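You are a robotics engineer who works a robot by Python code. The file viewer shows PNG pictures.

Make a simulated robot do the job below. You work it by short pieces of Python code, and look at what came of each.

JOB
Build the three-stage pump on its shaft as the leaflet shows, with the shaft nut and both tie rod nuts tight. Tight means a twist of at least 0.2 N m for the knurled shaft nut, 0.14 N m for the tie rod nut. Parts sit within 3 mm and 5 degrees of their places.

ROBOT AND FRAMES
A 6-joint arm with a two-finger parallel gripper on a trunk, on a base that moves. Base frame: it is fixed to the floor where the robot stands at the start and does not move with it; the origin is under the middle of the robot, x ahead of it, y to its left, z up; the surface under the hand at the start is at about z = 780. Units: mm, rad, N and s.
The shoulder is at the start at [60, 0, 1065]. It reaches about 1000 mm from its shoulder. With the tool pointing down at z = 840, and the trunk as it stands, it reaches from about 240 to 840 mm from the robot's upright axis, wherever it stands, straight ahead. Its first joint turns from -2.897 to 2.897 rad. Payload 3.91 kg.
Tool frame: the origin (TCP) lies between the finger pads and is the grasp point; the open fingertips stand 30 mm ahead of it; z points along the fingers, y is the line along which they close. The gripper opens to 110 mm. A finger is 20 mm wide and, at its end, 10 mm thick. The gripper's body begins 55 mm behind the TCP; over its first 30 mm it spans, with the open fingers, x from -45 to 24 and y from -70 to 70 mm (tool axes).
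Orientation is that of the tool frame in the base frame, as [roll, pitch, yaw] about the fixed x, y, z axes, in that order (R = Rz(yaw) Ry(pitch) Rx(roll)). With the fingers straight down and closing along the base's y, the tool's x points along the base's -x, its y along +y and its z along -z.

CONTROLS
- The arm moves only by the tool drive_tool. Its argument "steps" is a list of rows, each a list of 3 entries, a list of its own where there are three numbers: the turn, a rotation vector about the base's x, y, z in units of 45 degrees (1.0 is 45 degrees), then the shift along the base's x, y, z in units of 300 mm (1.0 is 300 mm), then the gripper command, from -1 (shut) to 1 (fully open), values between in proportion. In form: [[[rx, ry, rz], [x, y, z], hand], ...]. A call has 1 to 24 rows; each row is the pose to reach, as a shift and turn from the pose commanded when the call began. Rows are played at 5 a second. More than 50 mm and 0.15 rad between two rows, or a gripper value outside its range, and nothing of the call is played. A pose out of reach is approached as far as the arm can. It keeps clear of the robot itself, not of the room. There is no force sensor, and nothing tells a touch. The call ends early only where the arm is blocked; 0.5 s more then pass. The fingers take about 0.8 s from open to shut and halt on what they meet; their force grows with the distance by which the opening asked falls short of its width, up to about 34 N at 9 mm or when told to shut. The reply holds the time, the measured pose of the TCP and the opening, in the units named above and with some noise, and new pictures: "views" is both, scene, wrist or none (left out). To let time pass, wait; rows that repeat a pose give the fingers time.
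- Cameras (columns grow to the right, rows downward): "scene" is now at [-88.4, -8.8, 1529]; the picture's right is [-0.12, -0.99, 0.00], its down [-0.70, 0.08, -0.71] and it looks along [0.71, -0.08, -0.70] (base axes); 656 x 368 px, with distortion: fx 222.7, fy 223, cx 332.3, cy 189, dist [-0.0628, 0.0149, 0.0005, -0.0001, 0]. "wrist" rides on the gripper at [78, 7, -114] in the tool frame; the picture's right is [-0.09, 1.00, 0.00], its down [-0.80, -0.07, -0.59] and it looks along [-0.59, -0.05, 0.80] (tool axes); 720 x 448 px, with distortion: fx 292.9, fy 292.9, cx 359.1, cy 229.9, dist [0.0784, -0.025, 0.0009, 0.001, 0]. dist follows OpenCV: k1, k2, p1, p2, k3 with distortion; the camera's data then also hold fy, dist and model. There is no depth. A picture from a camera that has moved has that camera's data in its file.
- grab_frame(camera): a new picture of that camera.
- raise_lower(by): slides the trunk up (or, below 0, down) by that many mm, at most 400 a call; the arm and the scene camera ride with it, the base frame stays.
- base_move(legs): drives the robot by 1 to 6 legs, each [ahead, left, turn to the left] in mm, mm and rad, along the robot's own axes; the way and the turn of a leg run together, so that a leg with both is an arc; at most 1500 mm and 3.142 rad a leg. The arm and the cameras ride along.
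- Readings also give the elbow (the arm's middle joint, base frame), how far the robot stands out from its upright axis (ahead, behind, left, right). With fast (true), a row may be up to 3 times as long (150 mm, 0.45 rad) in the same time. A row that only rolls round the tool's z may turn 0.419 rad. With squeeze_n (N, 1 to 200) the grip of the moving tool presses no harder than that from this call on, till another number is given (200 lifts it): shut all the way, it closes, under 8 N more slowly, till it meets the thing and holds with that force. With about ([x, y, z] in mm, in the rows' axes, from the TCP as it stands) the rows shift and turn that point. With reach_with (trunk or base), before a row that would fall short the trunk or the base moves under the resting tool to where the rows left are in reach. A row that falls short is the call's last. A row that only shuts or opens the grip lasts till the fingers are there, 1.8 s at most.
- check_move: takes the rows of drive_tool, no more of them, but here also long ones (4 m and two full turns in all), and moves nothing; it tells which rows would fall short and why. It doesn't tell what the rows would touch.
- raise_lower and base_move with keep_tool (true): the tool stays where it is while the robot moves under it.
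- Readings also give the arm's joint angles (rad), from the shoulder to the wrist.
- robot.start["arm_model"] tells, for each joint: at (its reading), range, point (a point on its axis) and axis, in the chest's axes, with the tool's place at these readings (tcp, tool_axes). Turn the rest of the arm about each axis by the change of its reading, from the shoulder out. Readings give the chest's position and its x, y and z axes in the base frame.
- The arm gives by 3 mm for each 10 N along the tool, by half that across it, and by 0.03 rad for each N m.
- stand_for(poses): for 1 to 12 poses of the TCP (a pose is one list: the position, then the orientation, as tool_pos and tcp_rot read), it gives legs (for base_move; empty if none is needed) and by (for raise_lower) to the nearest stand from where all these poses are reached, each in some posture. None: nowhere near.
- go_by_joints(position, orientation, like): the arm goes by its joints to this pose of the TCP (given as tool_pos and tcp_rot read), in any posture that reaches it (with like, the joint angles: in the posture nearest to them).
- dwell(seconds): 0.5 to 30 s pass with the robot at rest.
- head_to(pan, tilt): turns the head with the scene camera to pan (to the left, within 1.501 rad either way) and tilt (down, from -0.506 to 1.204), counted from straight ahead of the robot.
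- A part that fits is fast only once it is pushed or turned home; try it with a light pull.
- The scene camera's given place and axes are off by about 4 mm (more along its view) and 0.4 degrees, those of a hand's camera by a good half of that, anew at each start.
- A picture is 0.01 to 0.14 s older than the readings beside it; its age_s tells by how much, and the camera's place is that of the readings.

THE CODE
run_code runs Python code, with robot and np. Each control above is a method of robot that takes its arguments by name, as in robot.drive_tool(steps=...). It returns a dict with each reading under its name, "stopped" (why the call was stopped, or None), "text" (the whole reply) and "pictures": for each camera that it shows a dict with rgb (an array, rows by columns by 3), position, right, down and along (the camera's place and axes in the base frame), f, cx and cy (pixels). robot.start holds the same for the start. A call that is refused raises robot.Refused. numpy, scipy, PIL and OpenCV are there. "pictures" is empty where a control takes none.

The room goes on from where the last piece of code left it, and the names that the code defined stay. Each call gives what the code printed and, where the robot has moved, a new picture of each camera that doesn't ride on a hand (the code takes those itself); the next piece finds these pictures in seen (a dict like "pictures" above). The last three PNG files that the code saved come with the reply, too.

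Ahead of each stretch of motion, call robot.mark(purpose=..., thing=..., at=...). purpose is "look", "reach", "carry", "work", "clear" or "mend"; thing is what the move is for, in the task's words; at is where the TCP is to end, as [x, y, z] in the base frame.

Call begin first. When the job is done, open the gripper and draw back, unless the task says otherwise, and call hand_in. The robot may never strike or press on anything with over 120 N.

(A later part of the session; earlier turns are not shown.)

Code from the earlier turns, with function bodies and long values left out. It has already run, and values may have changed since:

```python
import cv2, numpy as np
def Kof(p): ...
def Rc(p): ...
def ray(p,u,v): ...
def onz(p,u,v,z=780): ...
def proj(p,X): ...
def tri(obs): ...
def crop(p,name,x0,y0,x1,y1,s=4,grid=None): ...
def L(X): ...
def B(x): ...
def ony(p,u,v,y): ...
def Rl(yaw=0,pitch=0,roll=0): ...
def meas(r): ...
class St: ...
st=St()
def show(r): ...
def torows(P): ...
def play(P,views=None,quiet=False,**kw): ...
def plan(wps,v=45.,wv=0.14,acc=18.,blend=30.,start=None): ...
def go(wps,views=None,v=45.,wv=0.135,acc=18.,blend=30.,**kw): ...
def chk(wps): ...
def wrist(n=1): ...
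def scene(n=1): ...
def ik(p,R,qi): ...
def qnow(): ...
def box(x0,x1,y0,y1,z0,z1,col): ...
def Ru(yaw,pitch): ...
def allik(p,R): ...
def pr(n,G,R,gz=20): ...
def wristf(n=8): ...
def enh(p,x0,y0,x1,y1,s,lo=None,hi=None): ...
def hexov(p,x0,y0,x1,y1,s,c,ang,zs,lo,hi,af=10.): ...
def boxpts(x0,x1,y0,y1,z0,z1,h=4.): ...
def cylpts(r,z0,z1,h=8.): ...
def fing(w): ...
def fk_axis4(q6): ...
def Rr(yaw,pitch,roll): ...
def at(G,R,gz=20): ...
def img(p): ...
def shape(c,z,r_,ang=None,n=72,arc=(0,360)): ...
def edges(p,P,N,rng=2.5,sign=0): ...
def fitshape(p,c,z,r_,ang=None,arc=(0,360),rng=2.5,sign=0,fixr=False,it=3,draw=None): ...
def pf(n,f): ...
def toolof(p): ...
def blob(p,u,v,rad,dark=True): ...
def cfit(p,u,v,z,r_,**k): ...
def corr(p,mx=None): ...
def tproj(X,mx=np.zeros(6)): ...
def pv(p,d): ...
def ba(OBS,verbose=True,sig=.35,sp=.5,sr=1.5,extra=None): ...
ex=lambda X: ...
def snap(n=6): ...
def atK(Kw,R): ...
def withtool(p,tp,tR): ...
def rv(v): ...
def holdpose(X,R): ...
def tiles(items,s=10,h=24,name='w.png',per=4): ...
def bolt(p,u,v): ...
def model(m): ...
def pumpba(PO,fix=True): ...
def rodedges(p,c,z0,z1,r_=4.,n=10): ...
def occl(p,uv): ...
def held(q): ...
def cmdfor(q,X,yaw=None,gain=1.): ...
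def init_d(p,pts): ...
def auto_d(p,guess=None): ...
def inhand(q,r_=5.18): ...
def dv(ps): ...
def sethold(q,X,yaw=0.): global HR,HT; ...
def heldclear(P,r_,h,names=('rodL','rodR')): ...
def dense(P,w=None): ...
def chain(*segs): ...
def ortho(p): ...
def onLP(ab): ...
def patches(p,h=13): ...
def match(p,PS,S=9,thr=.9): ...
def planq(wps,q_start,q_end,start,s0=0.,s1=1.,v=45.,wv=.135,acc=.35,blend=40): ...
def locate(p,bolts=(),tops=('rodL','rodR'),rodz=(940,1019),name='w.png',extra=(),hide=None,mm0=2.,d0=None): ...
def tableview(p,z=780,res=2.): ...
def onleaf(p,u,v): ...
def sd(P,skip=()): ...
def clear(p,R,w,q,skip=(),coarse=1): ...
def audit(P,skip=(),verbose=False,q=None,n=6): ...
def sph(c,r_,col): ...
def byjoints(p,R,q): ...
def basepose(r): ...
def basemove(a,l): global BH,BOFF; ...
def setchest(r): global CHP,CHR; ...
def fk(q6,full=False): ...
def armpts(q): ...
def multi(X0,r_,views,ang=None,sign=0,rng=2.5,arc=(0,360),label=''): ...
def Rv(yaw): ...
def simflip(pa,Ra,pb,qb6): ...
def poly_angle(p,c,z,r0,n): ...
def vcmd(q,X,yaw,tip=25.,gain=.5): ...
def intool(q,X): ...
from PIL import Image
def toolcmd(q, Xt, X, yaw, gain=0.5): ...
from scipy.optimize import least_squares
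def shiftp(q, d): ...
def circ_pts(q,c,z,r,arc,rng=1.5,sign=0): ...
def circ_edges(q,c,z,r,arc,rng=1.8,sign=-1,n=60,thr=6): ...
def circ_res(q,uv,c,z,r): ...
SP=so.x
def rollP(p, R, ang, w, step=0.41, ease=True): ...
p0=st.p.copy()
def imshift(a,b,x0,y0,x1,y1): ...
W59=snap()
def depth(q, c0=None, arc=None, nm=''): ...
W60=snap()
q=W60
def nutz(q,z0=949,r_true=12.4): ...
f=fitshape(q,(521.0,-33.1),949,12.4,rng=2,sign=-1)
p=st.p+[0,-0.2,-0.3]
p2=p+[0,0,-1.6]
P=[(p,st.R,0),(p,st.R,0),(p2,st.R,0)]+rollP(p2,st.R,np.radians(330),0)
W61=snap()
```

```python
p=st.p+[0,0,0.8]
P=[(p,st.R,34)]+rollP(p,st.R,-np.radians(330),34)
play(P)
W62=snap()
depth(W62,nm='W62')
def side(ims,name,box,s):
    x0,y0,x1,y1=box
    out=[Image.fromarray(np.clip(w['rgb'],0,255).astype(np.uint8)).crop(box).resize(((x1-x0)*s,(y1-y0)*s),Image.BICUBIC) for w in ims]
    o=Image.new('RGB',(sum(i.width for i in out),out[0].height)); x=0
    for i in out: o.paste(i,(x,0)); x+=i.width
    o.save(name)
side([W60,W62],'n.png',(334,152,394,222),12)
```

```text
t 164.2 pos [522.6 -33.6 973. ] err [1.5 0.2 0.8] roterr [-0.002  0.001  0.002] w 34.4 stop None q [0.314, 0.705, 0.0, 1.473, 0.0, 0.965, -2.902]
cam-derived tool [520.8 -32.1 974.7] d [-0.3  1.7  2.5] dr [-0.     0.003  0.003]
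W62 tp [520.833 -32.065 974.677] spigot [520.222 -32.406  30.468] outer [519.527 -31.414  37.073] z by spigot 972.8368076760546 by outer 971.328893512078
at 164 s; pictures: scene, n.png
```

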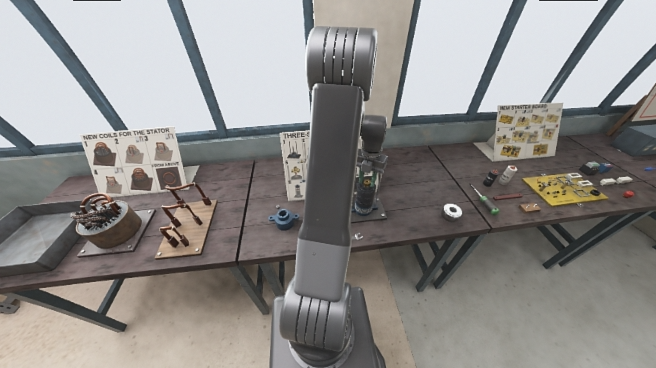

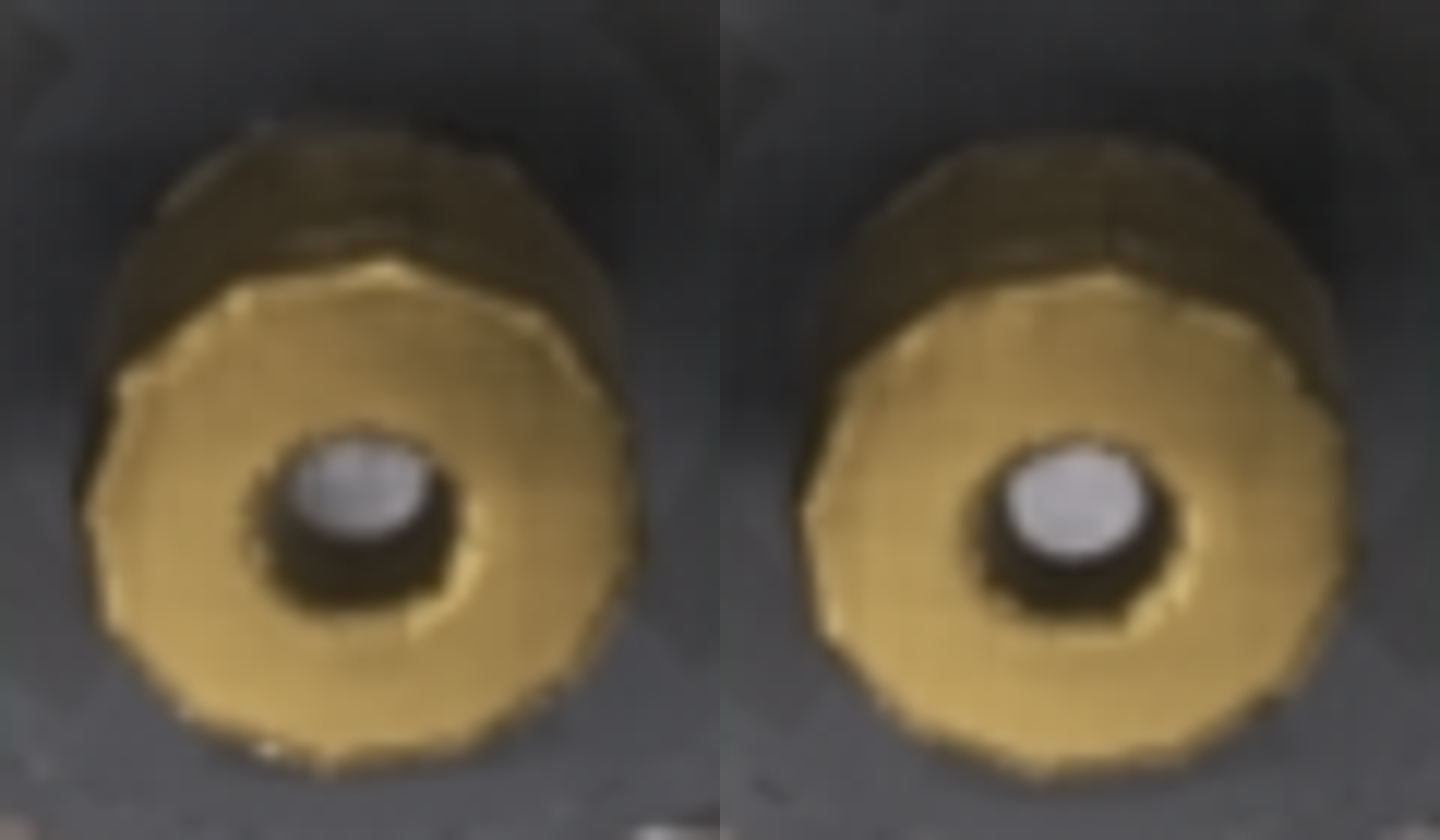

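```python
def nutheight(q,uvtip):
    t=L(onz(q,*uvtip,946.33))
    f=fitshape(q,t[:2],946.33,3.0,rng=1.2,sign=-1,arc=(90,210),fixr=True); t=f['c']
    ex=q['tR'][:2,0]
    out=[]
    for z in (947,950):
        g=fitshape(q,t+ex*(949-z)*(-0.58),z,12.4,rng=2,sign=-1); out.append((z,(g['c']-t)@ex,g['r'],g['rms']))
    z=out[0][0]-out[0][1]*(out[1][0]-out[0][0])/(out[1][1]-out[0][1])
    print('tip',t,'nut top z',round(z,2),np.round(out,2).tolist())
    return z
nutheight(W60,(334+360/12-.5,152+475/12-.5)); nutheight(W62,(334+357/12-.5,152+495/12-.5))
```

```text
tip [520.73 -33.  ] nut top z 950.15 [[947.0, -1.78, 12.39, 0.52], [950.0, -0.09, 12.12, 0.51]]
tip [519.47 -31.56] nut top z 949.01 [[947.0, -1.15, 12.55, 0.41], [950.0, 0.57, 12.28, 0.41]]
at 164 s; pictures: none, as the robot has not moved
```

```python
p=st.p.copy()
P=[(p,st.R,0),(p,st.R,0)]+rollP(p,st.R,np.radians(332),0)
play(P)
W63=snap()
P=[(p,st.R,34)]+rollP(p,st.R,-np.radians(332),34)
play(P)
W64=snap()
side([W62,W64],'n.png',(334,152,394,222),12)
nutheight(W64,(334+357/12-.5,152+505/12-.5))
```

```text
t 169.4 pos [522.1 -33.1 973.3] err [0.9 0.6 1.1] roterr [ 0.003  0.001 -0.004] w 24.4 stop None q [0.316, 0.705, 0.0, 1.473, 0.007, 0.965, 2.889]
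cam-derived tool [520.9 -33.2 973.4] d [-0.2  0.5  1.2] dr [ 0.005  0.001 -0.001]
t 173.8 pos [522.7 -34.7 974.6] err [ 1.6 -1.   2.4] roterr [-0.002 -0.001 -0.001] w 34.5 stop None q [0.314, 0.702, 0.0, 1.475, 0.0, 0.963, -2.902]
cam-derived tool [522.  -33.7 974.2] d [0.9 0.1 2. ] dr [-0.001 -0.001  0.004]
tip [521.08 -33.06] nut top z 947.9 [[947.0, -0.51, 12.35, 0.56], [950.0, 1.18, 12.09, 0.56]]
at 174 s; pictures: scene, n.png
```

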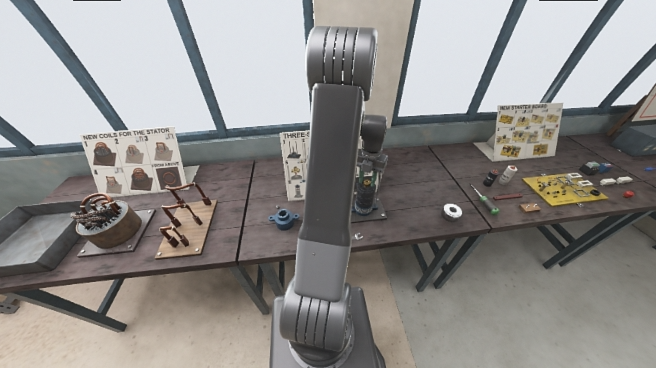

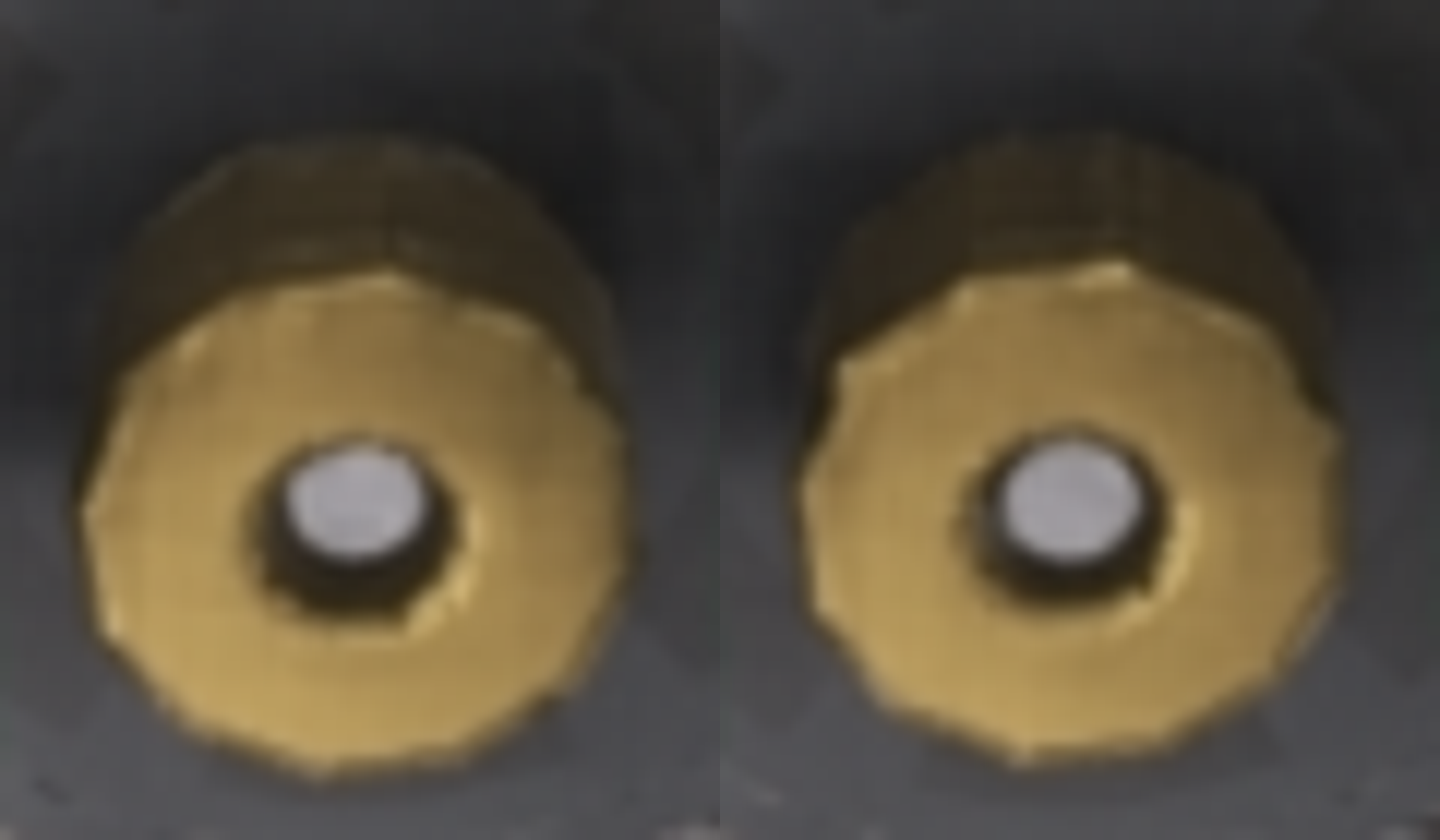

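```python
p=st.p+[0,0,-0.7]
P=[(p,st.R,0),(p,st.R,0)]+rollP(p,st.R,np.radians(332),0)
play(P)
W65=snap()
side([W63,W65],'n.png',(334,152,394,222),12)
nutheight(W65,(334+357/12-.5,152+505/12-.5))
print(poly_angle(W63,(W63['tp'])[:2],949,12.5,12))
```

```text
t 178.2 pos [522.  -33.9 973.8] err [ 0.9 -0.2  2.3] roterr [-0.001 -0.005 -0.002] w 24.2 stop None q [0.314, 0.703, 0.0, 1.477, 0.002, 0.958, 2.892]
cam-derived tool [521.9 -33.6 973.2] d [0.8 0.2 1.8] dr [-0.001 -0.002 -0.002]
tip [520.95 -33.59] nut top z 947.36 [[947.0, -0.2, 12.81, 0.54], [950.0, 1.49, 12.53, 0.55]]
(np.float64(-13.548048158147566), array([12.596, -0.927,  0.16 , -0.045, -0.014]))
at 178 s; pictures: scene, n.png
```

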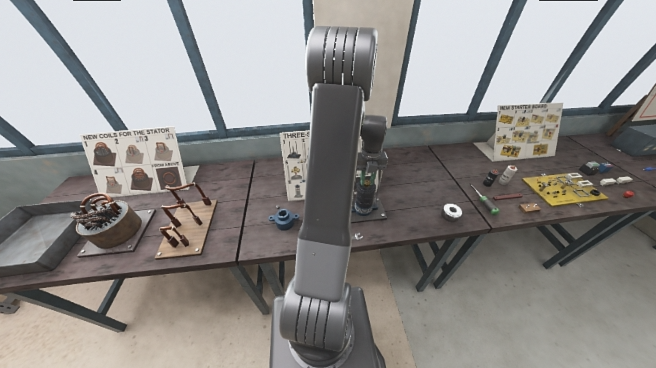

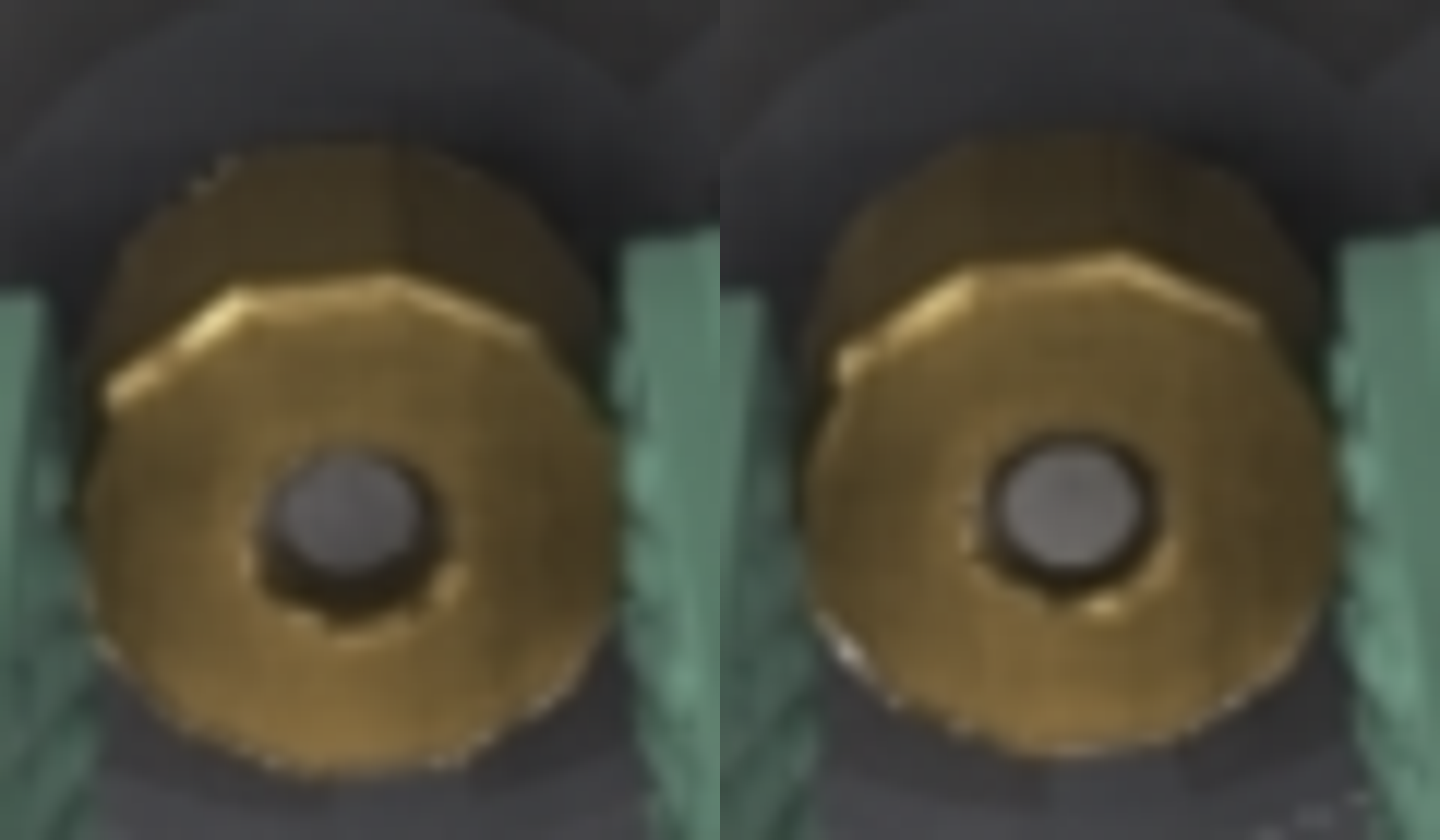

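```python
def relang(q,z=947,r=12.5,n=12,c=None):
    c=(q['tp']+q['tR']@np.array([0,0,q['tp'][2]-z]))[:2] if c is None else c
    f=fitshape(q,c,z,r,rng=2,sign=-1)
    a,_=poly_angle(q,f['c'],z,f['r'],n)
    yaw=np.degrees(np.arctan2(q['tR'][1,0],q['tR'][0,0]))
    return round(a%(360/n),1),round((a-yaw)%(360/n),1)
for nm in ('W60','W61','W62','W63','W64','W65'): print(nm,relang(globals()[nm]))
p=st.p+[0,0,-0.5]
play([(p,st.R,34)]+rollP(p,st.R,-np.radians(270),34))
W66=snap(); print(relang(W66))
play([(p,st.R,0),(p,st.R,0)]+rollP(p,st.R,np.radians(130),0,step=0.3))
W67=snap(); print(relang(W67))
side([W66,W67],'n.png',(334,152,394,222),12)
```

```text
W60 (np.float64(17.4), np.float64(19.1))
W61 (np.float64(14.6), np.float64(16.5))
W62 (np.float64(16.3), np.float64(18.1))
W63 (np.float64(12.5), np.float64(16.6))
W64 (np.float64(13.1), np.float64(14.8))
W65 (np.float64(9.9), np.float64(14.1))
t 182.5 pos [523.1 -34.6 971.7] err [ 2.  -0.9  0.7] roterr [ 0.001 -0.002  0.001] w 34.2 stop None q [0.316, 0.705, 0.0, 1.475, 0.003, 0.96, -1.826]
cam-derived tool [521.2 -33.  972.5] d [0.1 0.8 1.5] dr [ 0.003 -0.002  0.003]
(np.float64(14.0), np.float64(17.8))
t 185.5 pos [523.5 -32.9 971.6] err [2.4 0.9 0.6] roterr [ 0.001  0.    -0.004] w 24.6 stop None q [0.316, 0.707, 0.0, 1.473, 0.002, 0.96, 0.449]
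cam-derived tool [522.8 -35.2 971.8] d [ 1.6 -1.4  0.8] dr [ 0.001 -0.001 -0.001]
(np.float64(2.2), np.float64(16.3))
at 185 s; pictures: scene, n.png
```

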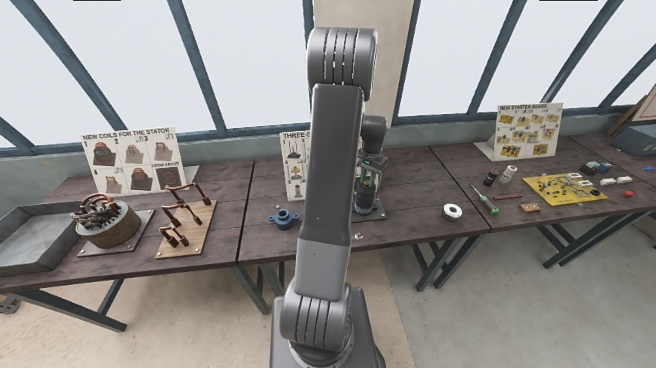

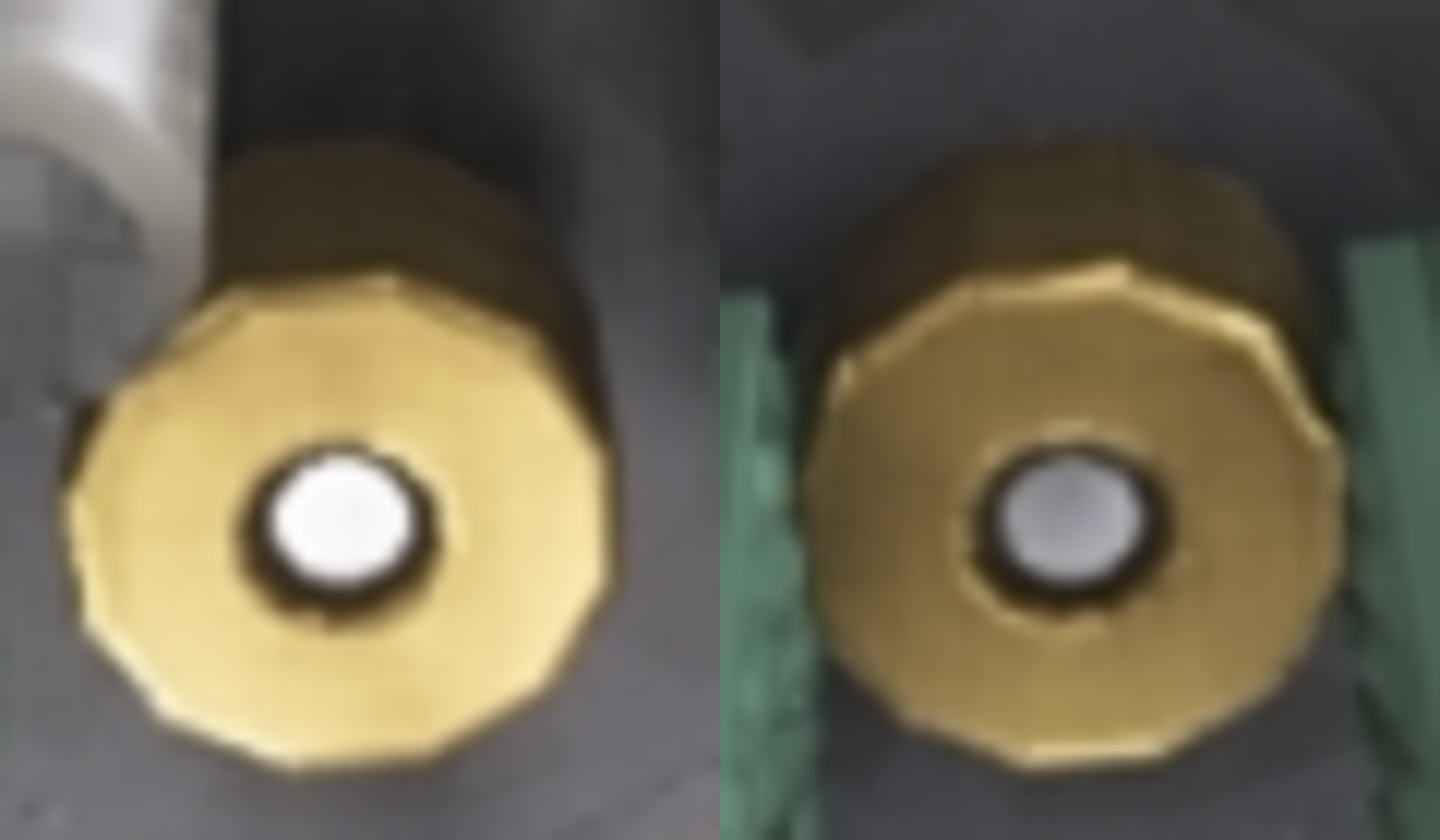

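```python
p=st.p.copy()
play(rollP(p,st.R,np.radians(45),0,step=0.2))
W68=snap(); print(relang(W68))
side([W67,W68],'n.png',(334,152,394,222),12)
nutheight(W68,(334+345/12-.5,152+515/12-.5))
```

```text
t 186.8 pos [523.  -33.1 971.4] err [1.9 0.6 0.4] roterr [ 0.002 -0.002 -0.005] w 24.6 stop None q [0.316, 0.707, 0.0, 1.477, 0.002, 0.956, 1.236]
cam-derived tool [521.3 -33.8 971.3] d [ 0.2 -0.   0.3] dr [-0.    -0.001 -0.003]
(np.float64(15.9), np.float64(15.0))
tip [521.32 -34.28] nut top z 947.11 [[947.0, -0.06, 12.4, 0.45], [950.0, 1.66, 12.14, 0.45]]
at 187 s; pictures: scene, n.png
```

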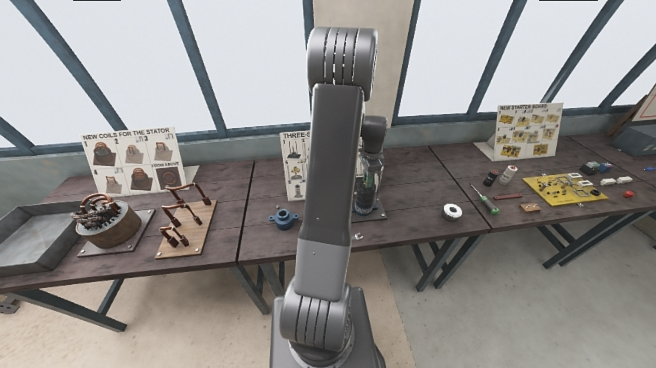

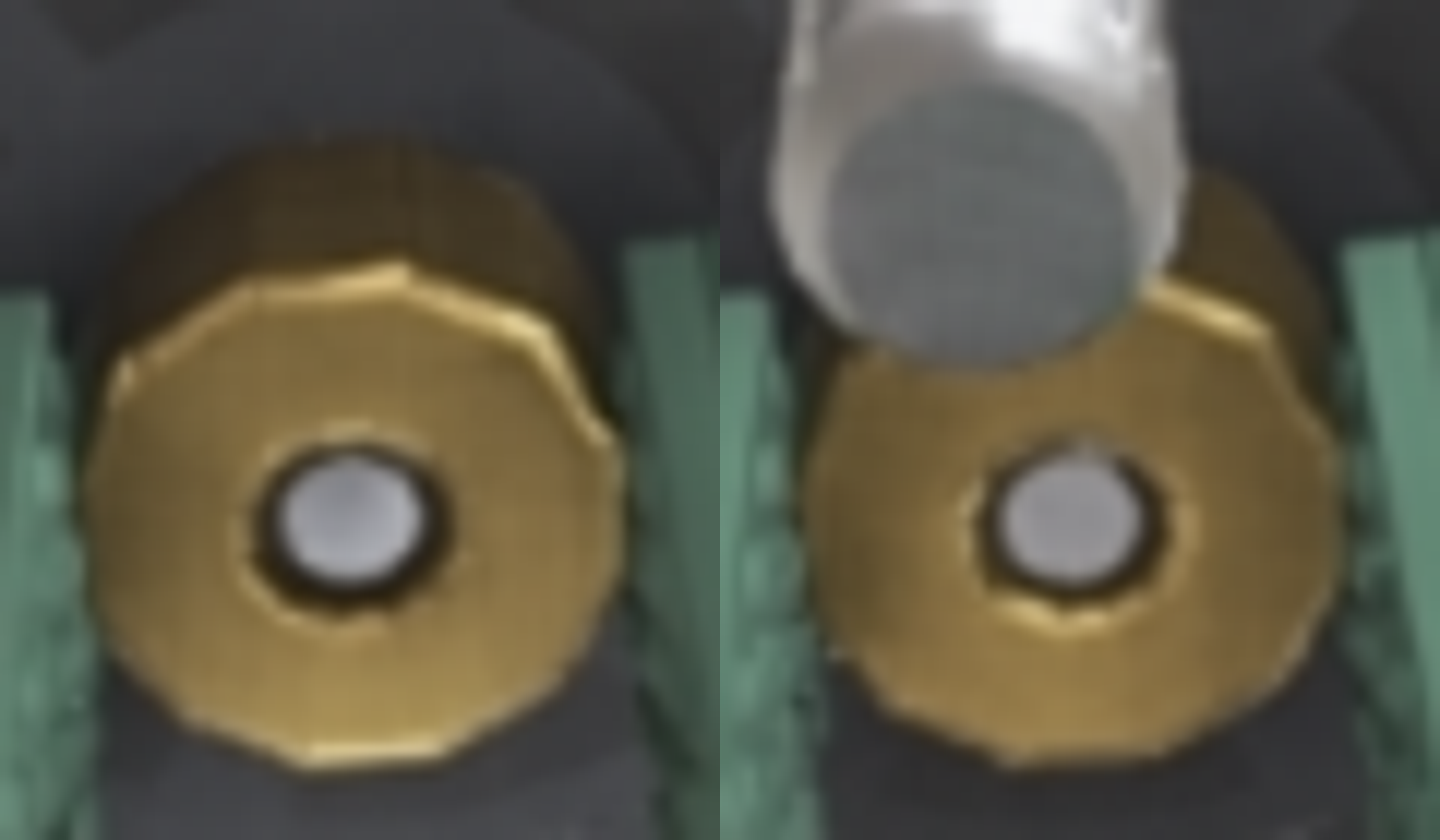

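```python
p=st.p.copy()
play(rollP(p,st.R,np.radians(97),0,step=0.25))
W69=snap(); print(relang(W69))
side([W65,W69],'n.png',(334,152,394,222),12)
nutheight(W69,(334+345/12-.5,152+515/12-.5))
```

```text
t 189.2 pos [522.2 -33.6 970.7] err [ 1.1  0.2 -0.3] roterr [ 0.001 -0.003  0.001] w 24.6 stop None q [0.314, 0.705, 0.0, 1.48, -0.002, 0.953, 2.925]
cam-derived tool [522.  -32.2 971.1] d [0.9 1.5 0.2] dr [-0.001 -0.001  0.004]
(np.float64(8.3), np.float64(14.1))
tip [521.42 -32.14] nut top z 946.65 [[947.0, 0.2, 12.75, 0.46], [950.0, 1.91, 12.46, 0.45]]
at 189 s; pictures: scene, n.png
```

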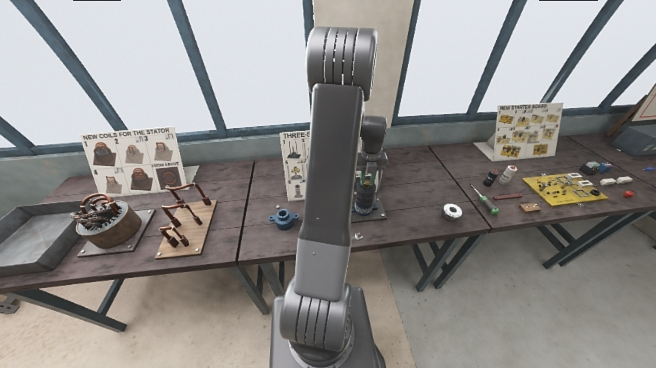

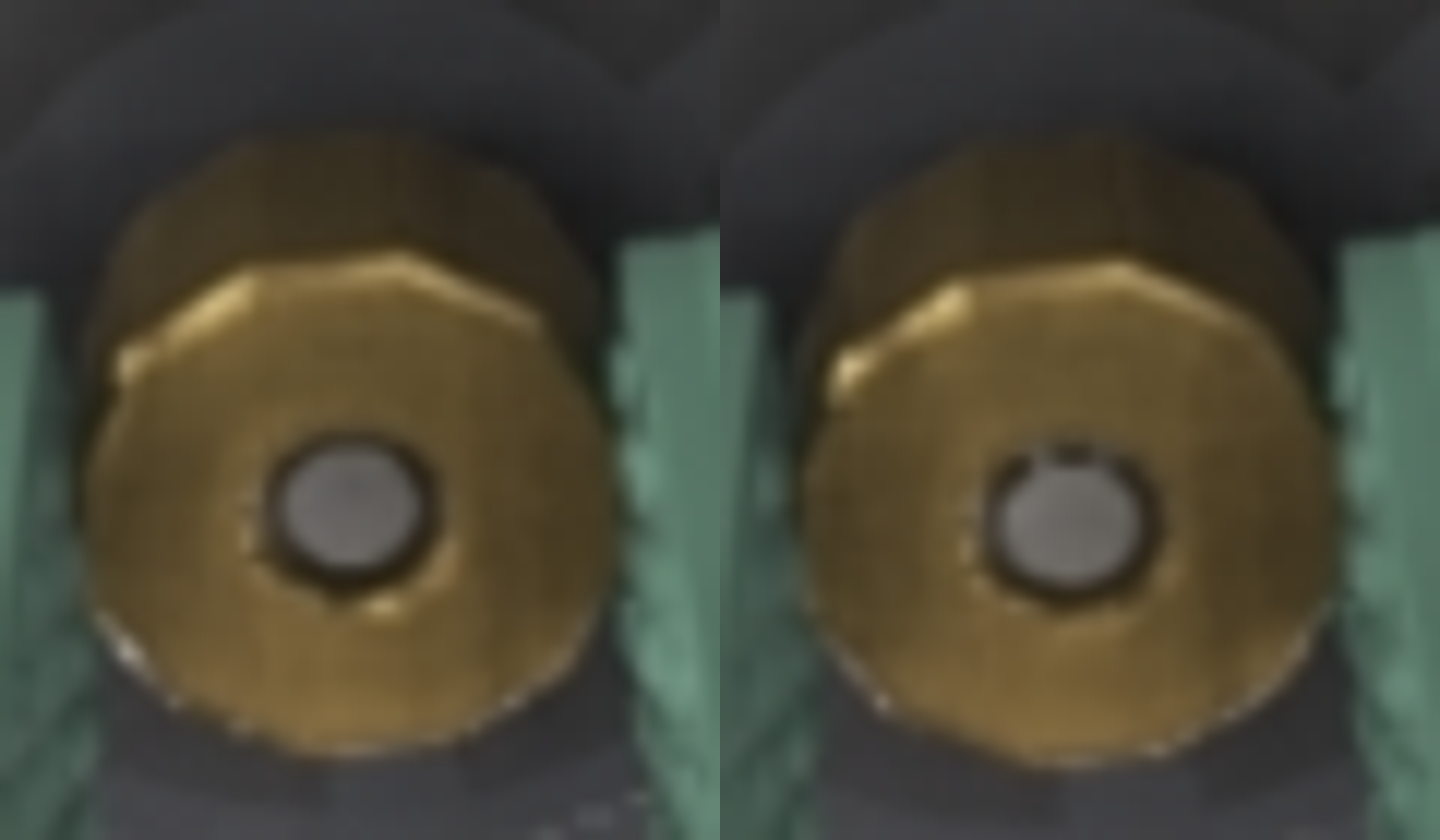

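```python
p=st.p.copy()
play([(p,st.R,34)]+rollP(p,st.R,-np.radians(330),34))
W70=snap(); print(relang(W70)); nutheight(W70,(334+350/12-.5,152+520/12-.5))
play([(p,st.R,0),(p,st.R,0)]+rollP(p,st.R,np.radians(105),0,step=0.3))
W71=snap(); print(relang(W71))
side([W70,W71],'n.png',(334,152,394,222),12)
```

```text
t 193.3 pos [521.9 -34.  973.5] err [ 0.7 -0.2  2.5] roterr [-0.001  0.002  0.002] w 34.6 stop None q [0.314, 0.703, 0.0, 1.475, 0.002, 0.963, -2.836]
cam-derived tool [520.6 -32.1 973.5] d [-0.5  1.7  2.6] dr [0.001 0.002 0.005]
(np.float64(8.6), np.float64(14.3))
tip [520.12 -32.25] nut top z 945.54 [[947.0, 0.8, 12.17, 0.53], [950.0, 2.45, 11.92, 0.54]]
t 196.1 pos [522.3 -33.1 972.7] err [1.1 0.6 1.7] roterr [ 0.001 -0.002  0.001] w 24.5 stop None q [0.314, 0.703, 0.0, 1.475, 0.002, 0.96, -1.004]
cam-derived tool [523.2 -33.  972.9] d [2.  0.8 1.9] dr [ 0.002 -0.002  0.004]
(np.float64(22.5), np.float64(13.3))
at 196 s; pictures: scene, n.png
```

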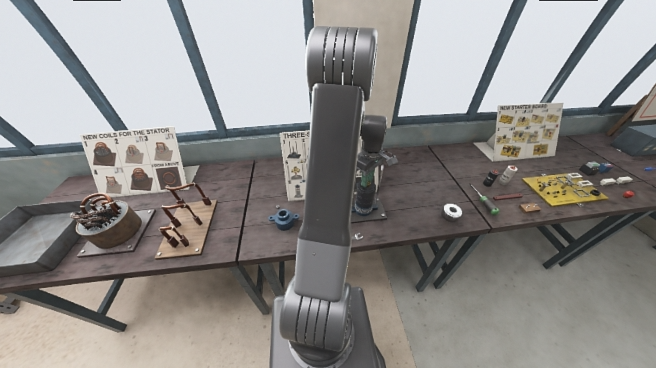

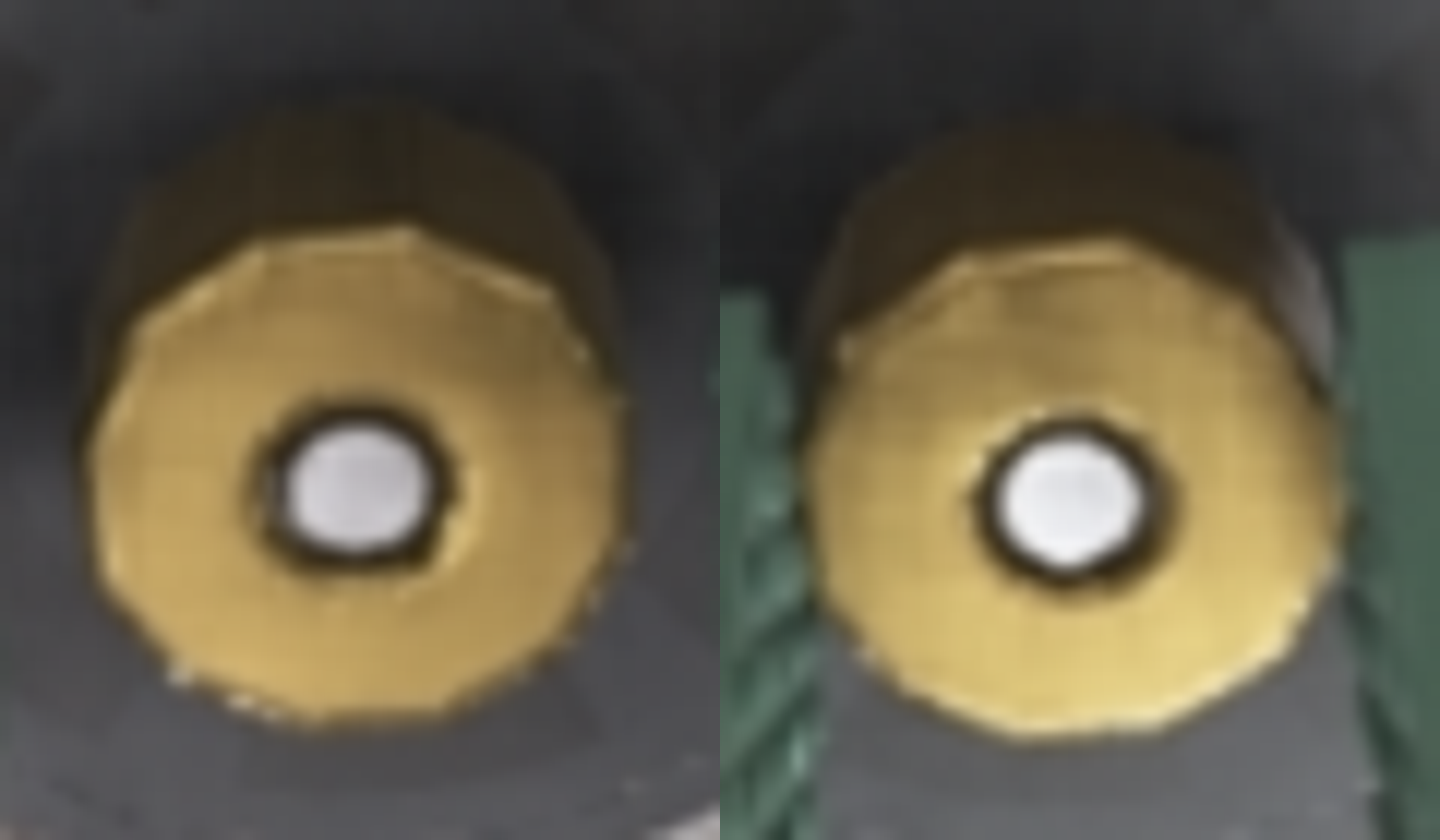

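```python
p=st.p.copy()
play(rollP(p,st.R,np.radians(105),0,step=0.3))
W72=snap(); print(relang(W72,z=945.5))
side([W71,W72],'n.png',(334,152,394,222),12)
```

```text
t 198.1 pos [523.  -33.  971.5] err [1.8 0.8 0.5] roterr [-0.     0.003  0.006] w 24.5 stop None q [0.314, 0.705, 0.0, 1.473, -0.002, 0.963, 0.827]
cam-derived tool [522.6 -32.9 972.6] d [1.4 0.9 1.6] dr [-0.002  0.002  0.009]
(np.float64(12.3), np.float64(17.9))
at 198 s; pictures: scene, n.png
```

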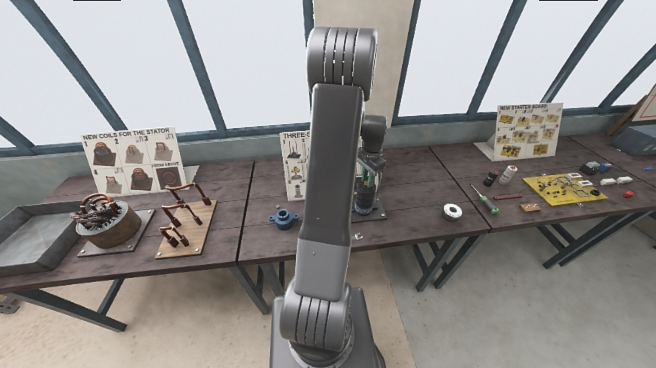

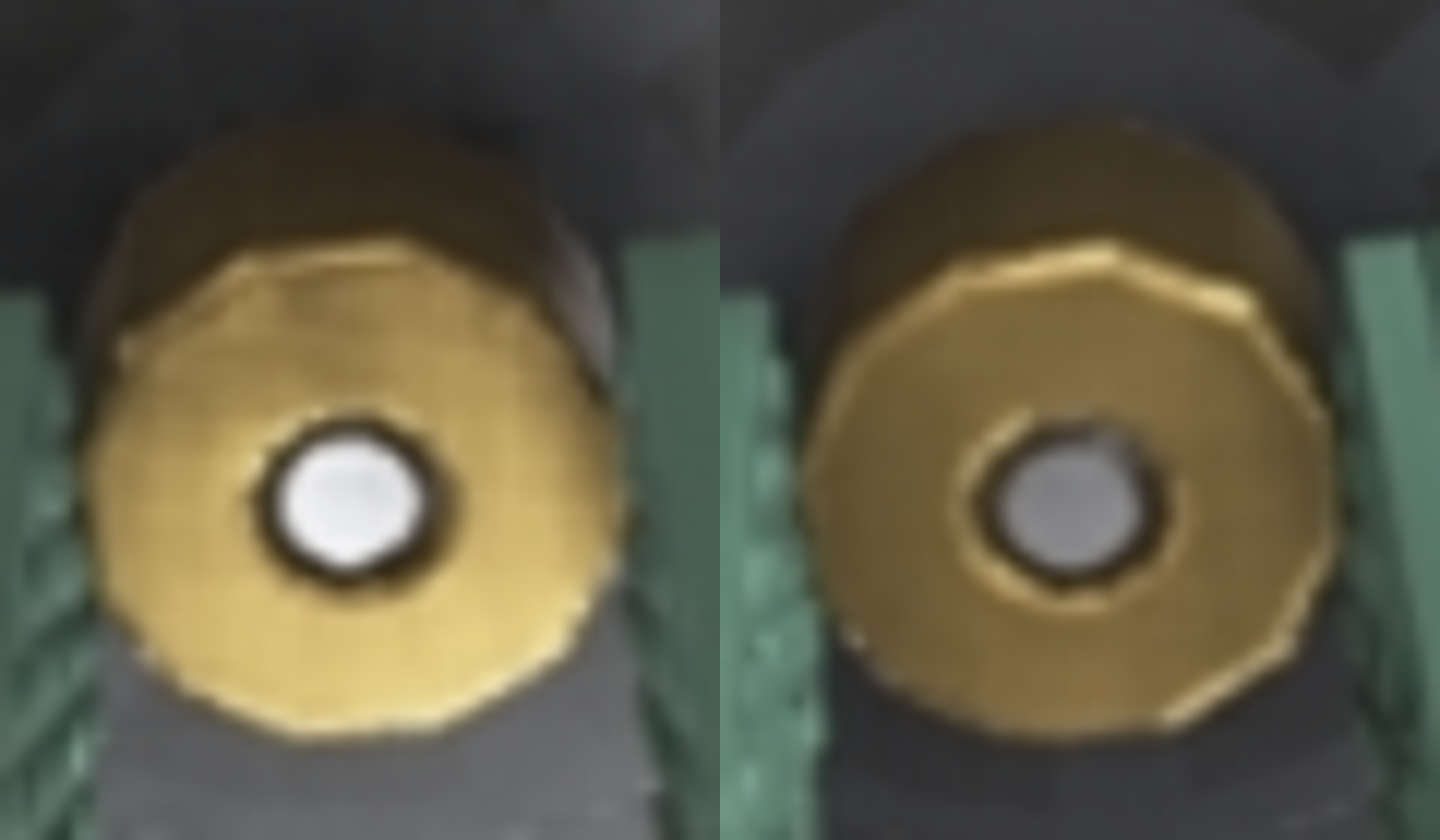

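```python
p=st.p.copy()
play(rollP(p,st.R,np.radians(15),0,step=0.1,ease=False))
W73=snap(12); print(relang(W73,z=945.5))
side([W72,W73],'n.png',(334,152,394,222),12)
```

```text
t 199.0 pos [522.7 -32.8 971.5] err [1.6 0.9 0.5] roterr [-0.001  0.001  0.01 ] w 24.5 stop None q [0.314, 0.705, 0.0, 1.475, -0.002, 0.96, 1.084]
cam-derived tool [522.6 -33.6 972.6] d [1.4 0.2 1.7] dr [-0.001  0.     0.014]
(np.float64(27.4), np.float64(17.6))
at 199 s; pictures: scene, n.png
```

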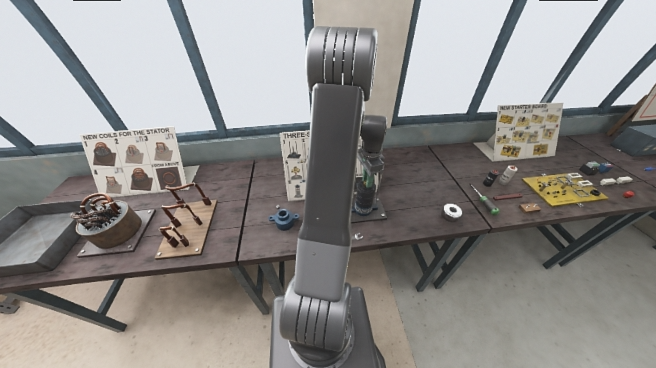

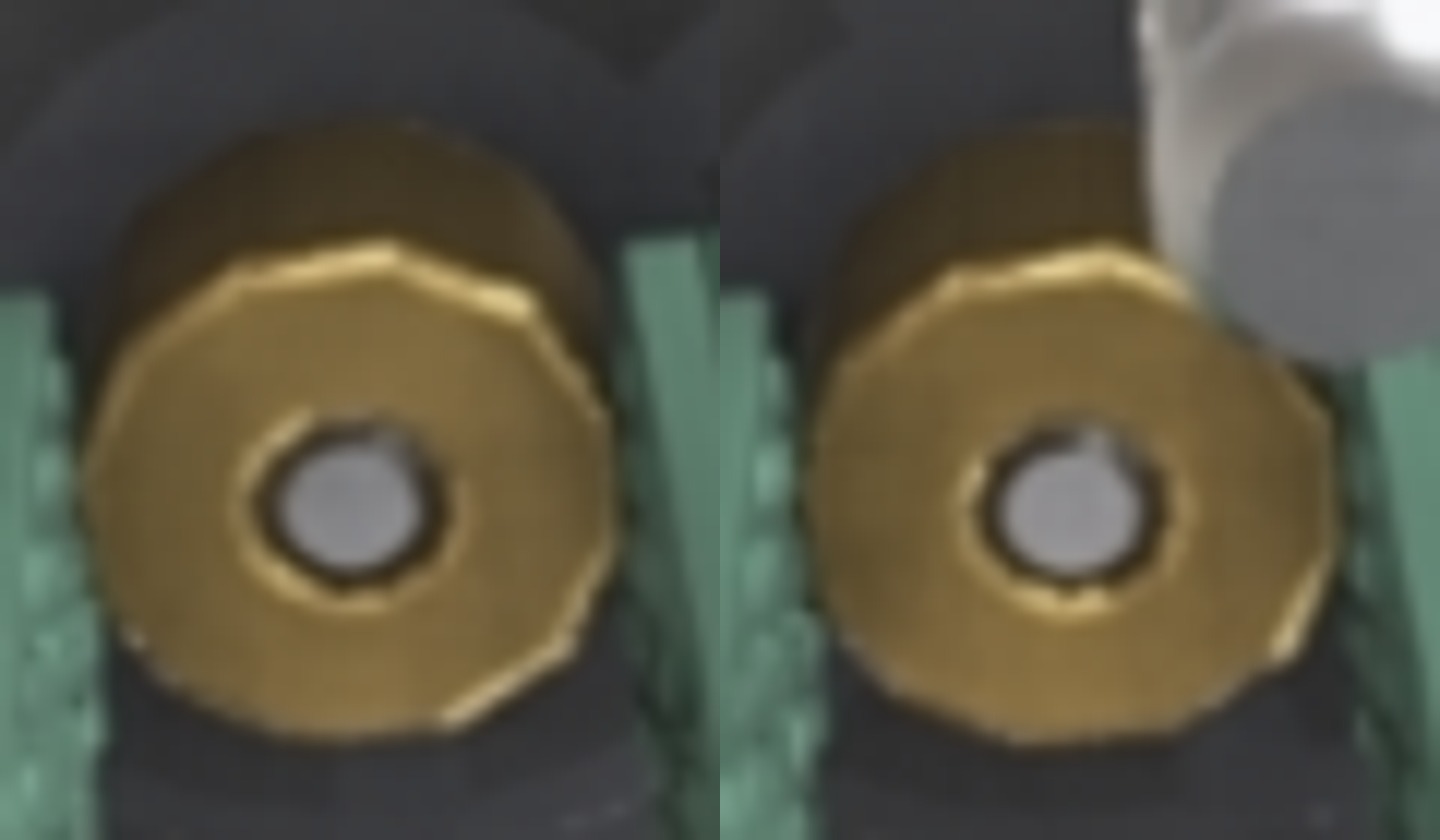

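```python
p=st.p.copy()
play(rollP(p,st.R,np.radians(15),0,step=0.1,ease=False))
W74=snap(12); print(relang(W74,z=945.5))
side([W73,W74],'n.png',(334,152,394,222),12)
```

```text
t 199.9 pos [522.7 -32.6 971.4] err [1.6 1.1 0.4] roterr [-0.002 -0.001  0.004] w 24.4 stop None q [0.314, 0.703, 0.0, 1.477, -0.002, 0.958, 1.351]
cam-derived tool [521.1 -33.7 973.5] d [-0.1  0.   2.5] dr [-0.003 -0.001  0.007]
(np.float64(14.5), np.float64(20.1))
at 200 s; pictures: scene, n.png
```

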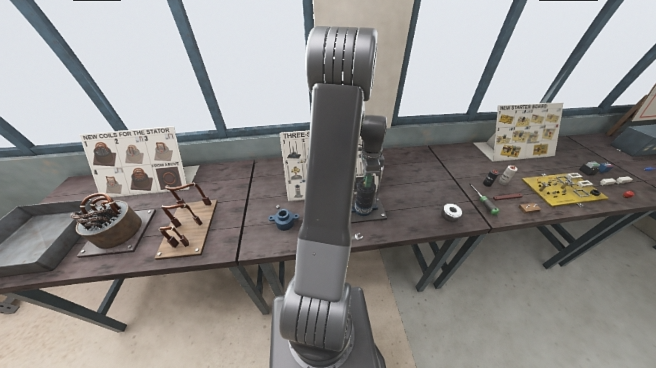

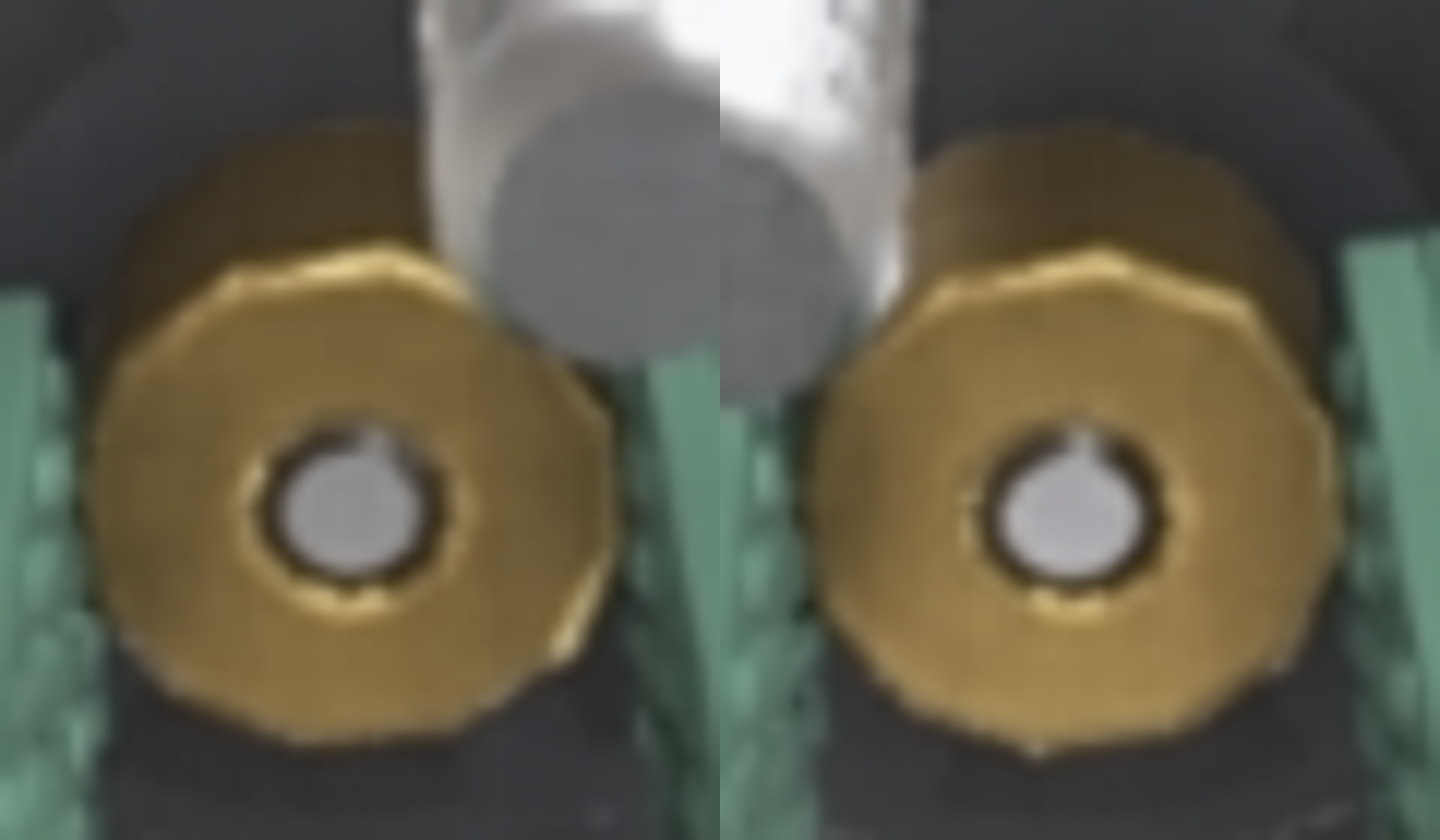

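```python
p=st.p.copy()
play(rollP(p,st.R,np.radians(38),0,step=0.12,ease=False))
W75=snap(12); print(relang(W75,z=945.5))
side([W74,W75],'n.png',(334,152,394,222),12)
```

```text
t 201.5 pos [522.9 -32.6 971.5] err [1.7 1.2 0.5] roterr [-0.001  0.    -0.005] w 24.4 stop None q [0.314, 0.705, 0.0, 1.475, -0.002, 0.962, 2.025]
cam-derived tool [521.2 -33.4 972.4] d [0.1 0.3 1.4] dr [-0.001  0.002 -0.002]
(np.float64(27.1), np.float64(11.2))
at 201 s; pictures: scene, n.png
```

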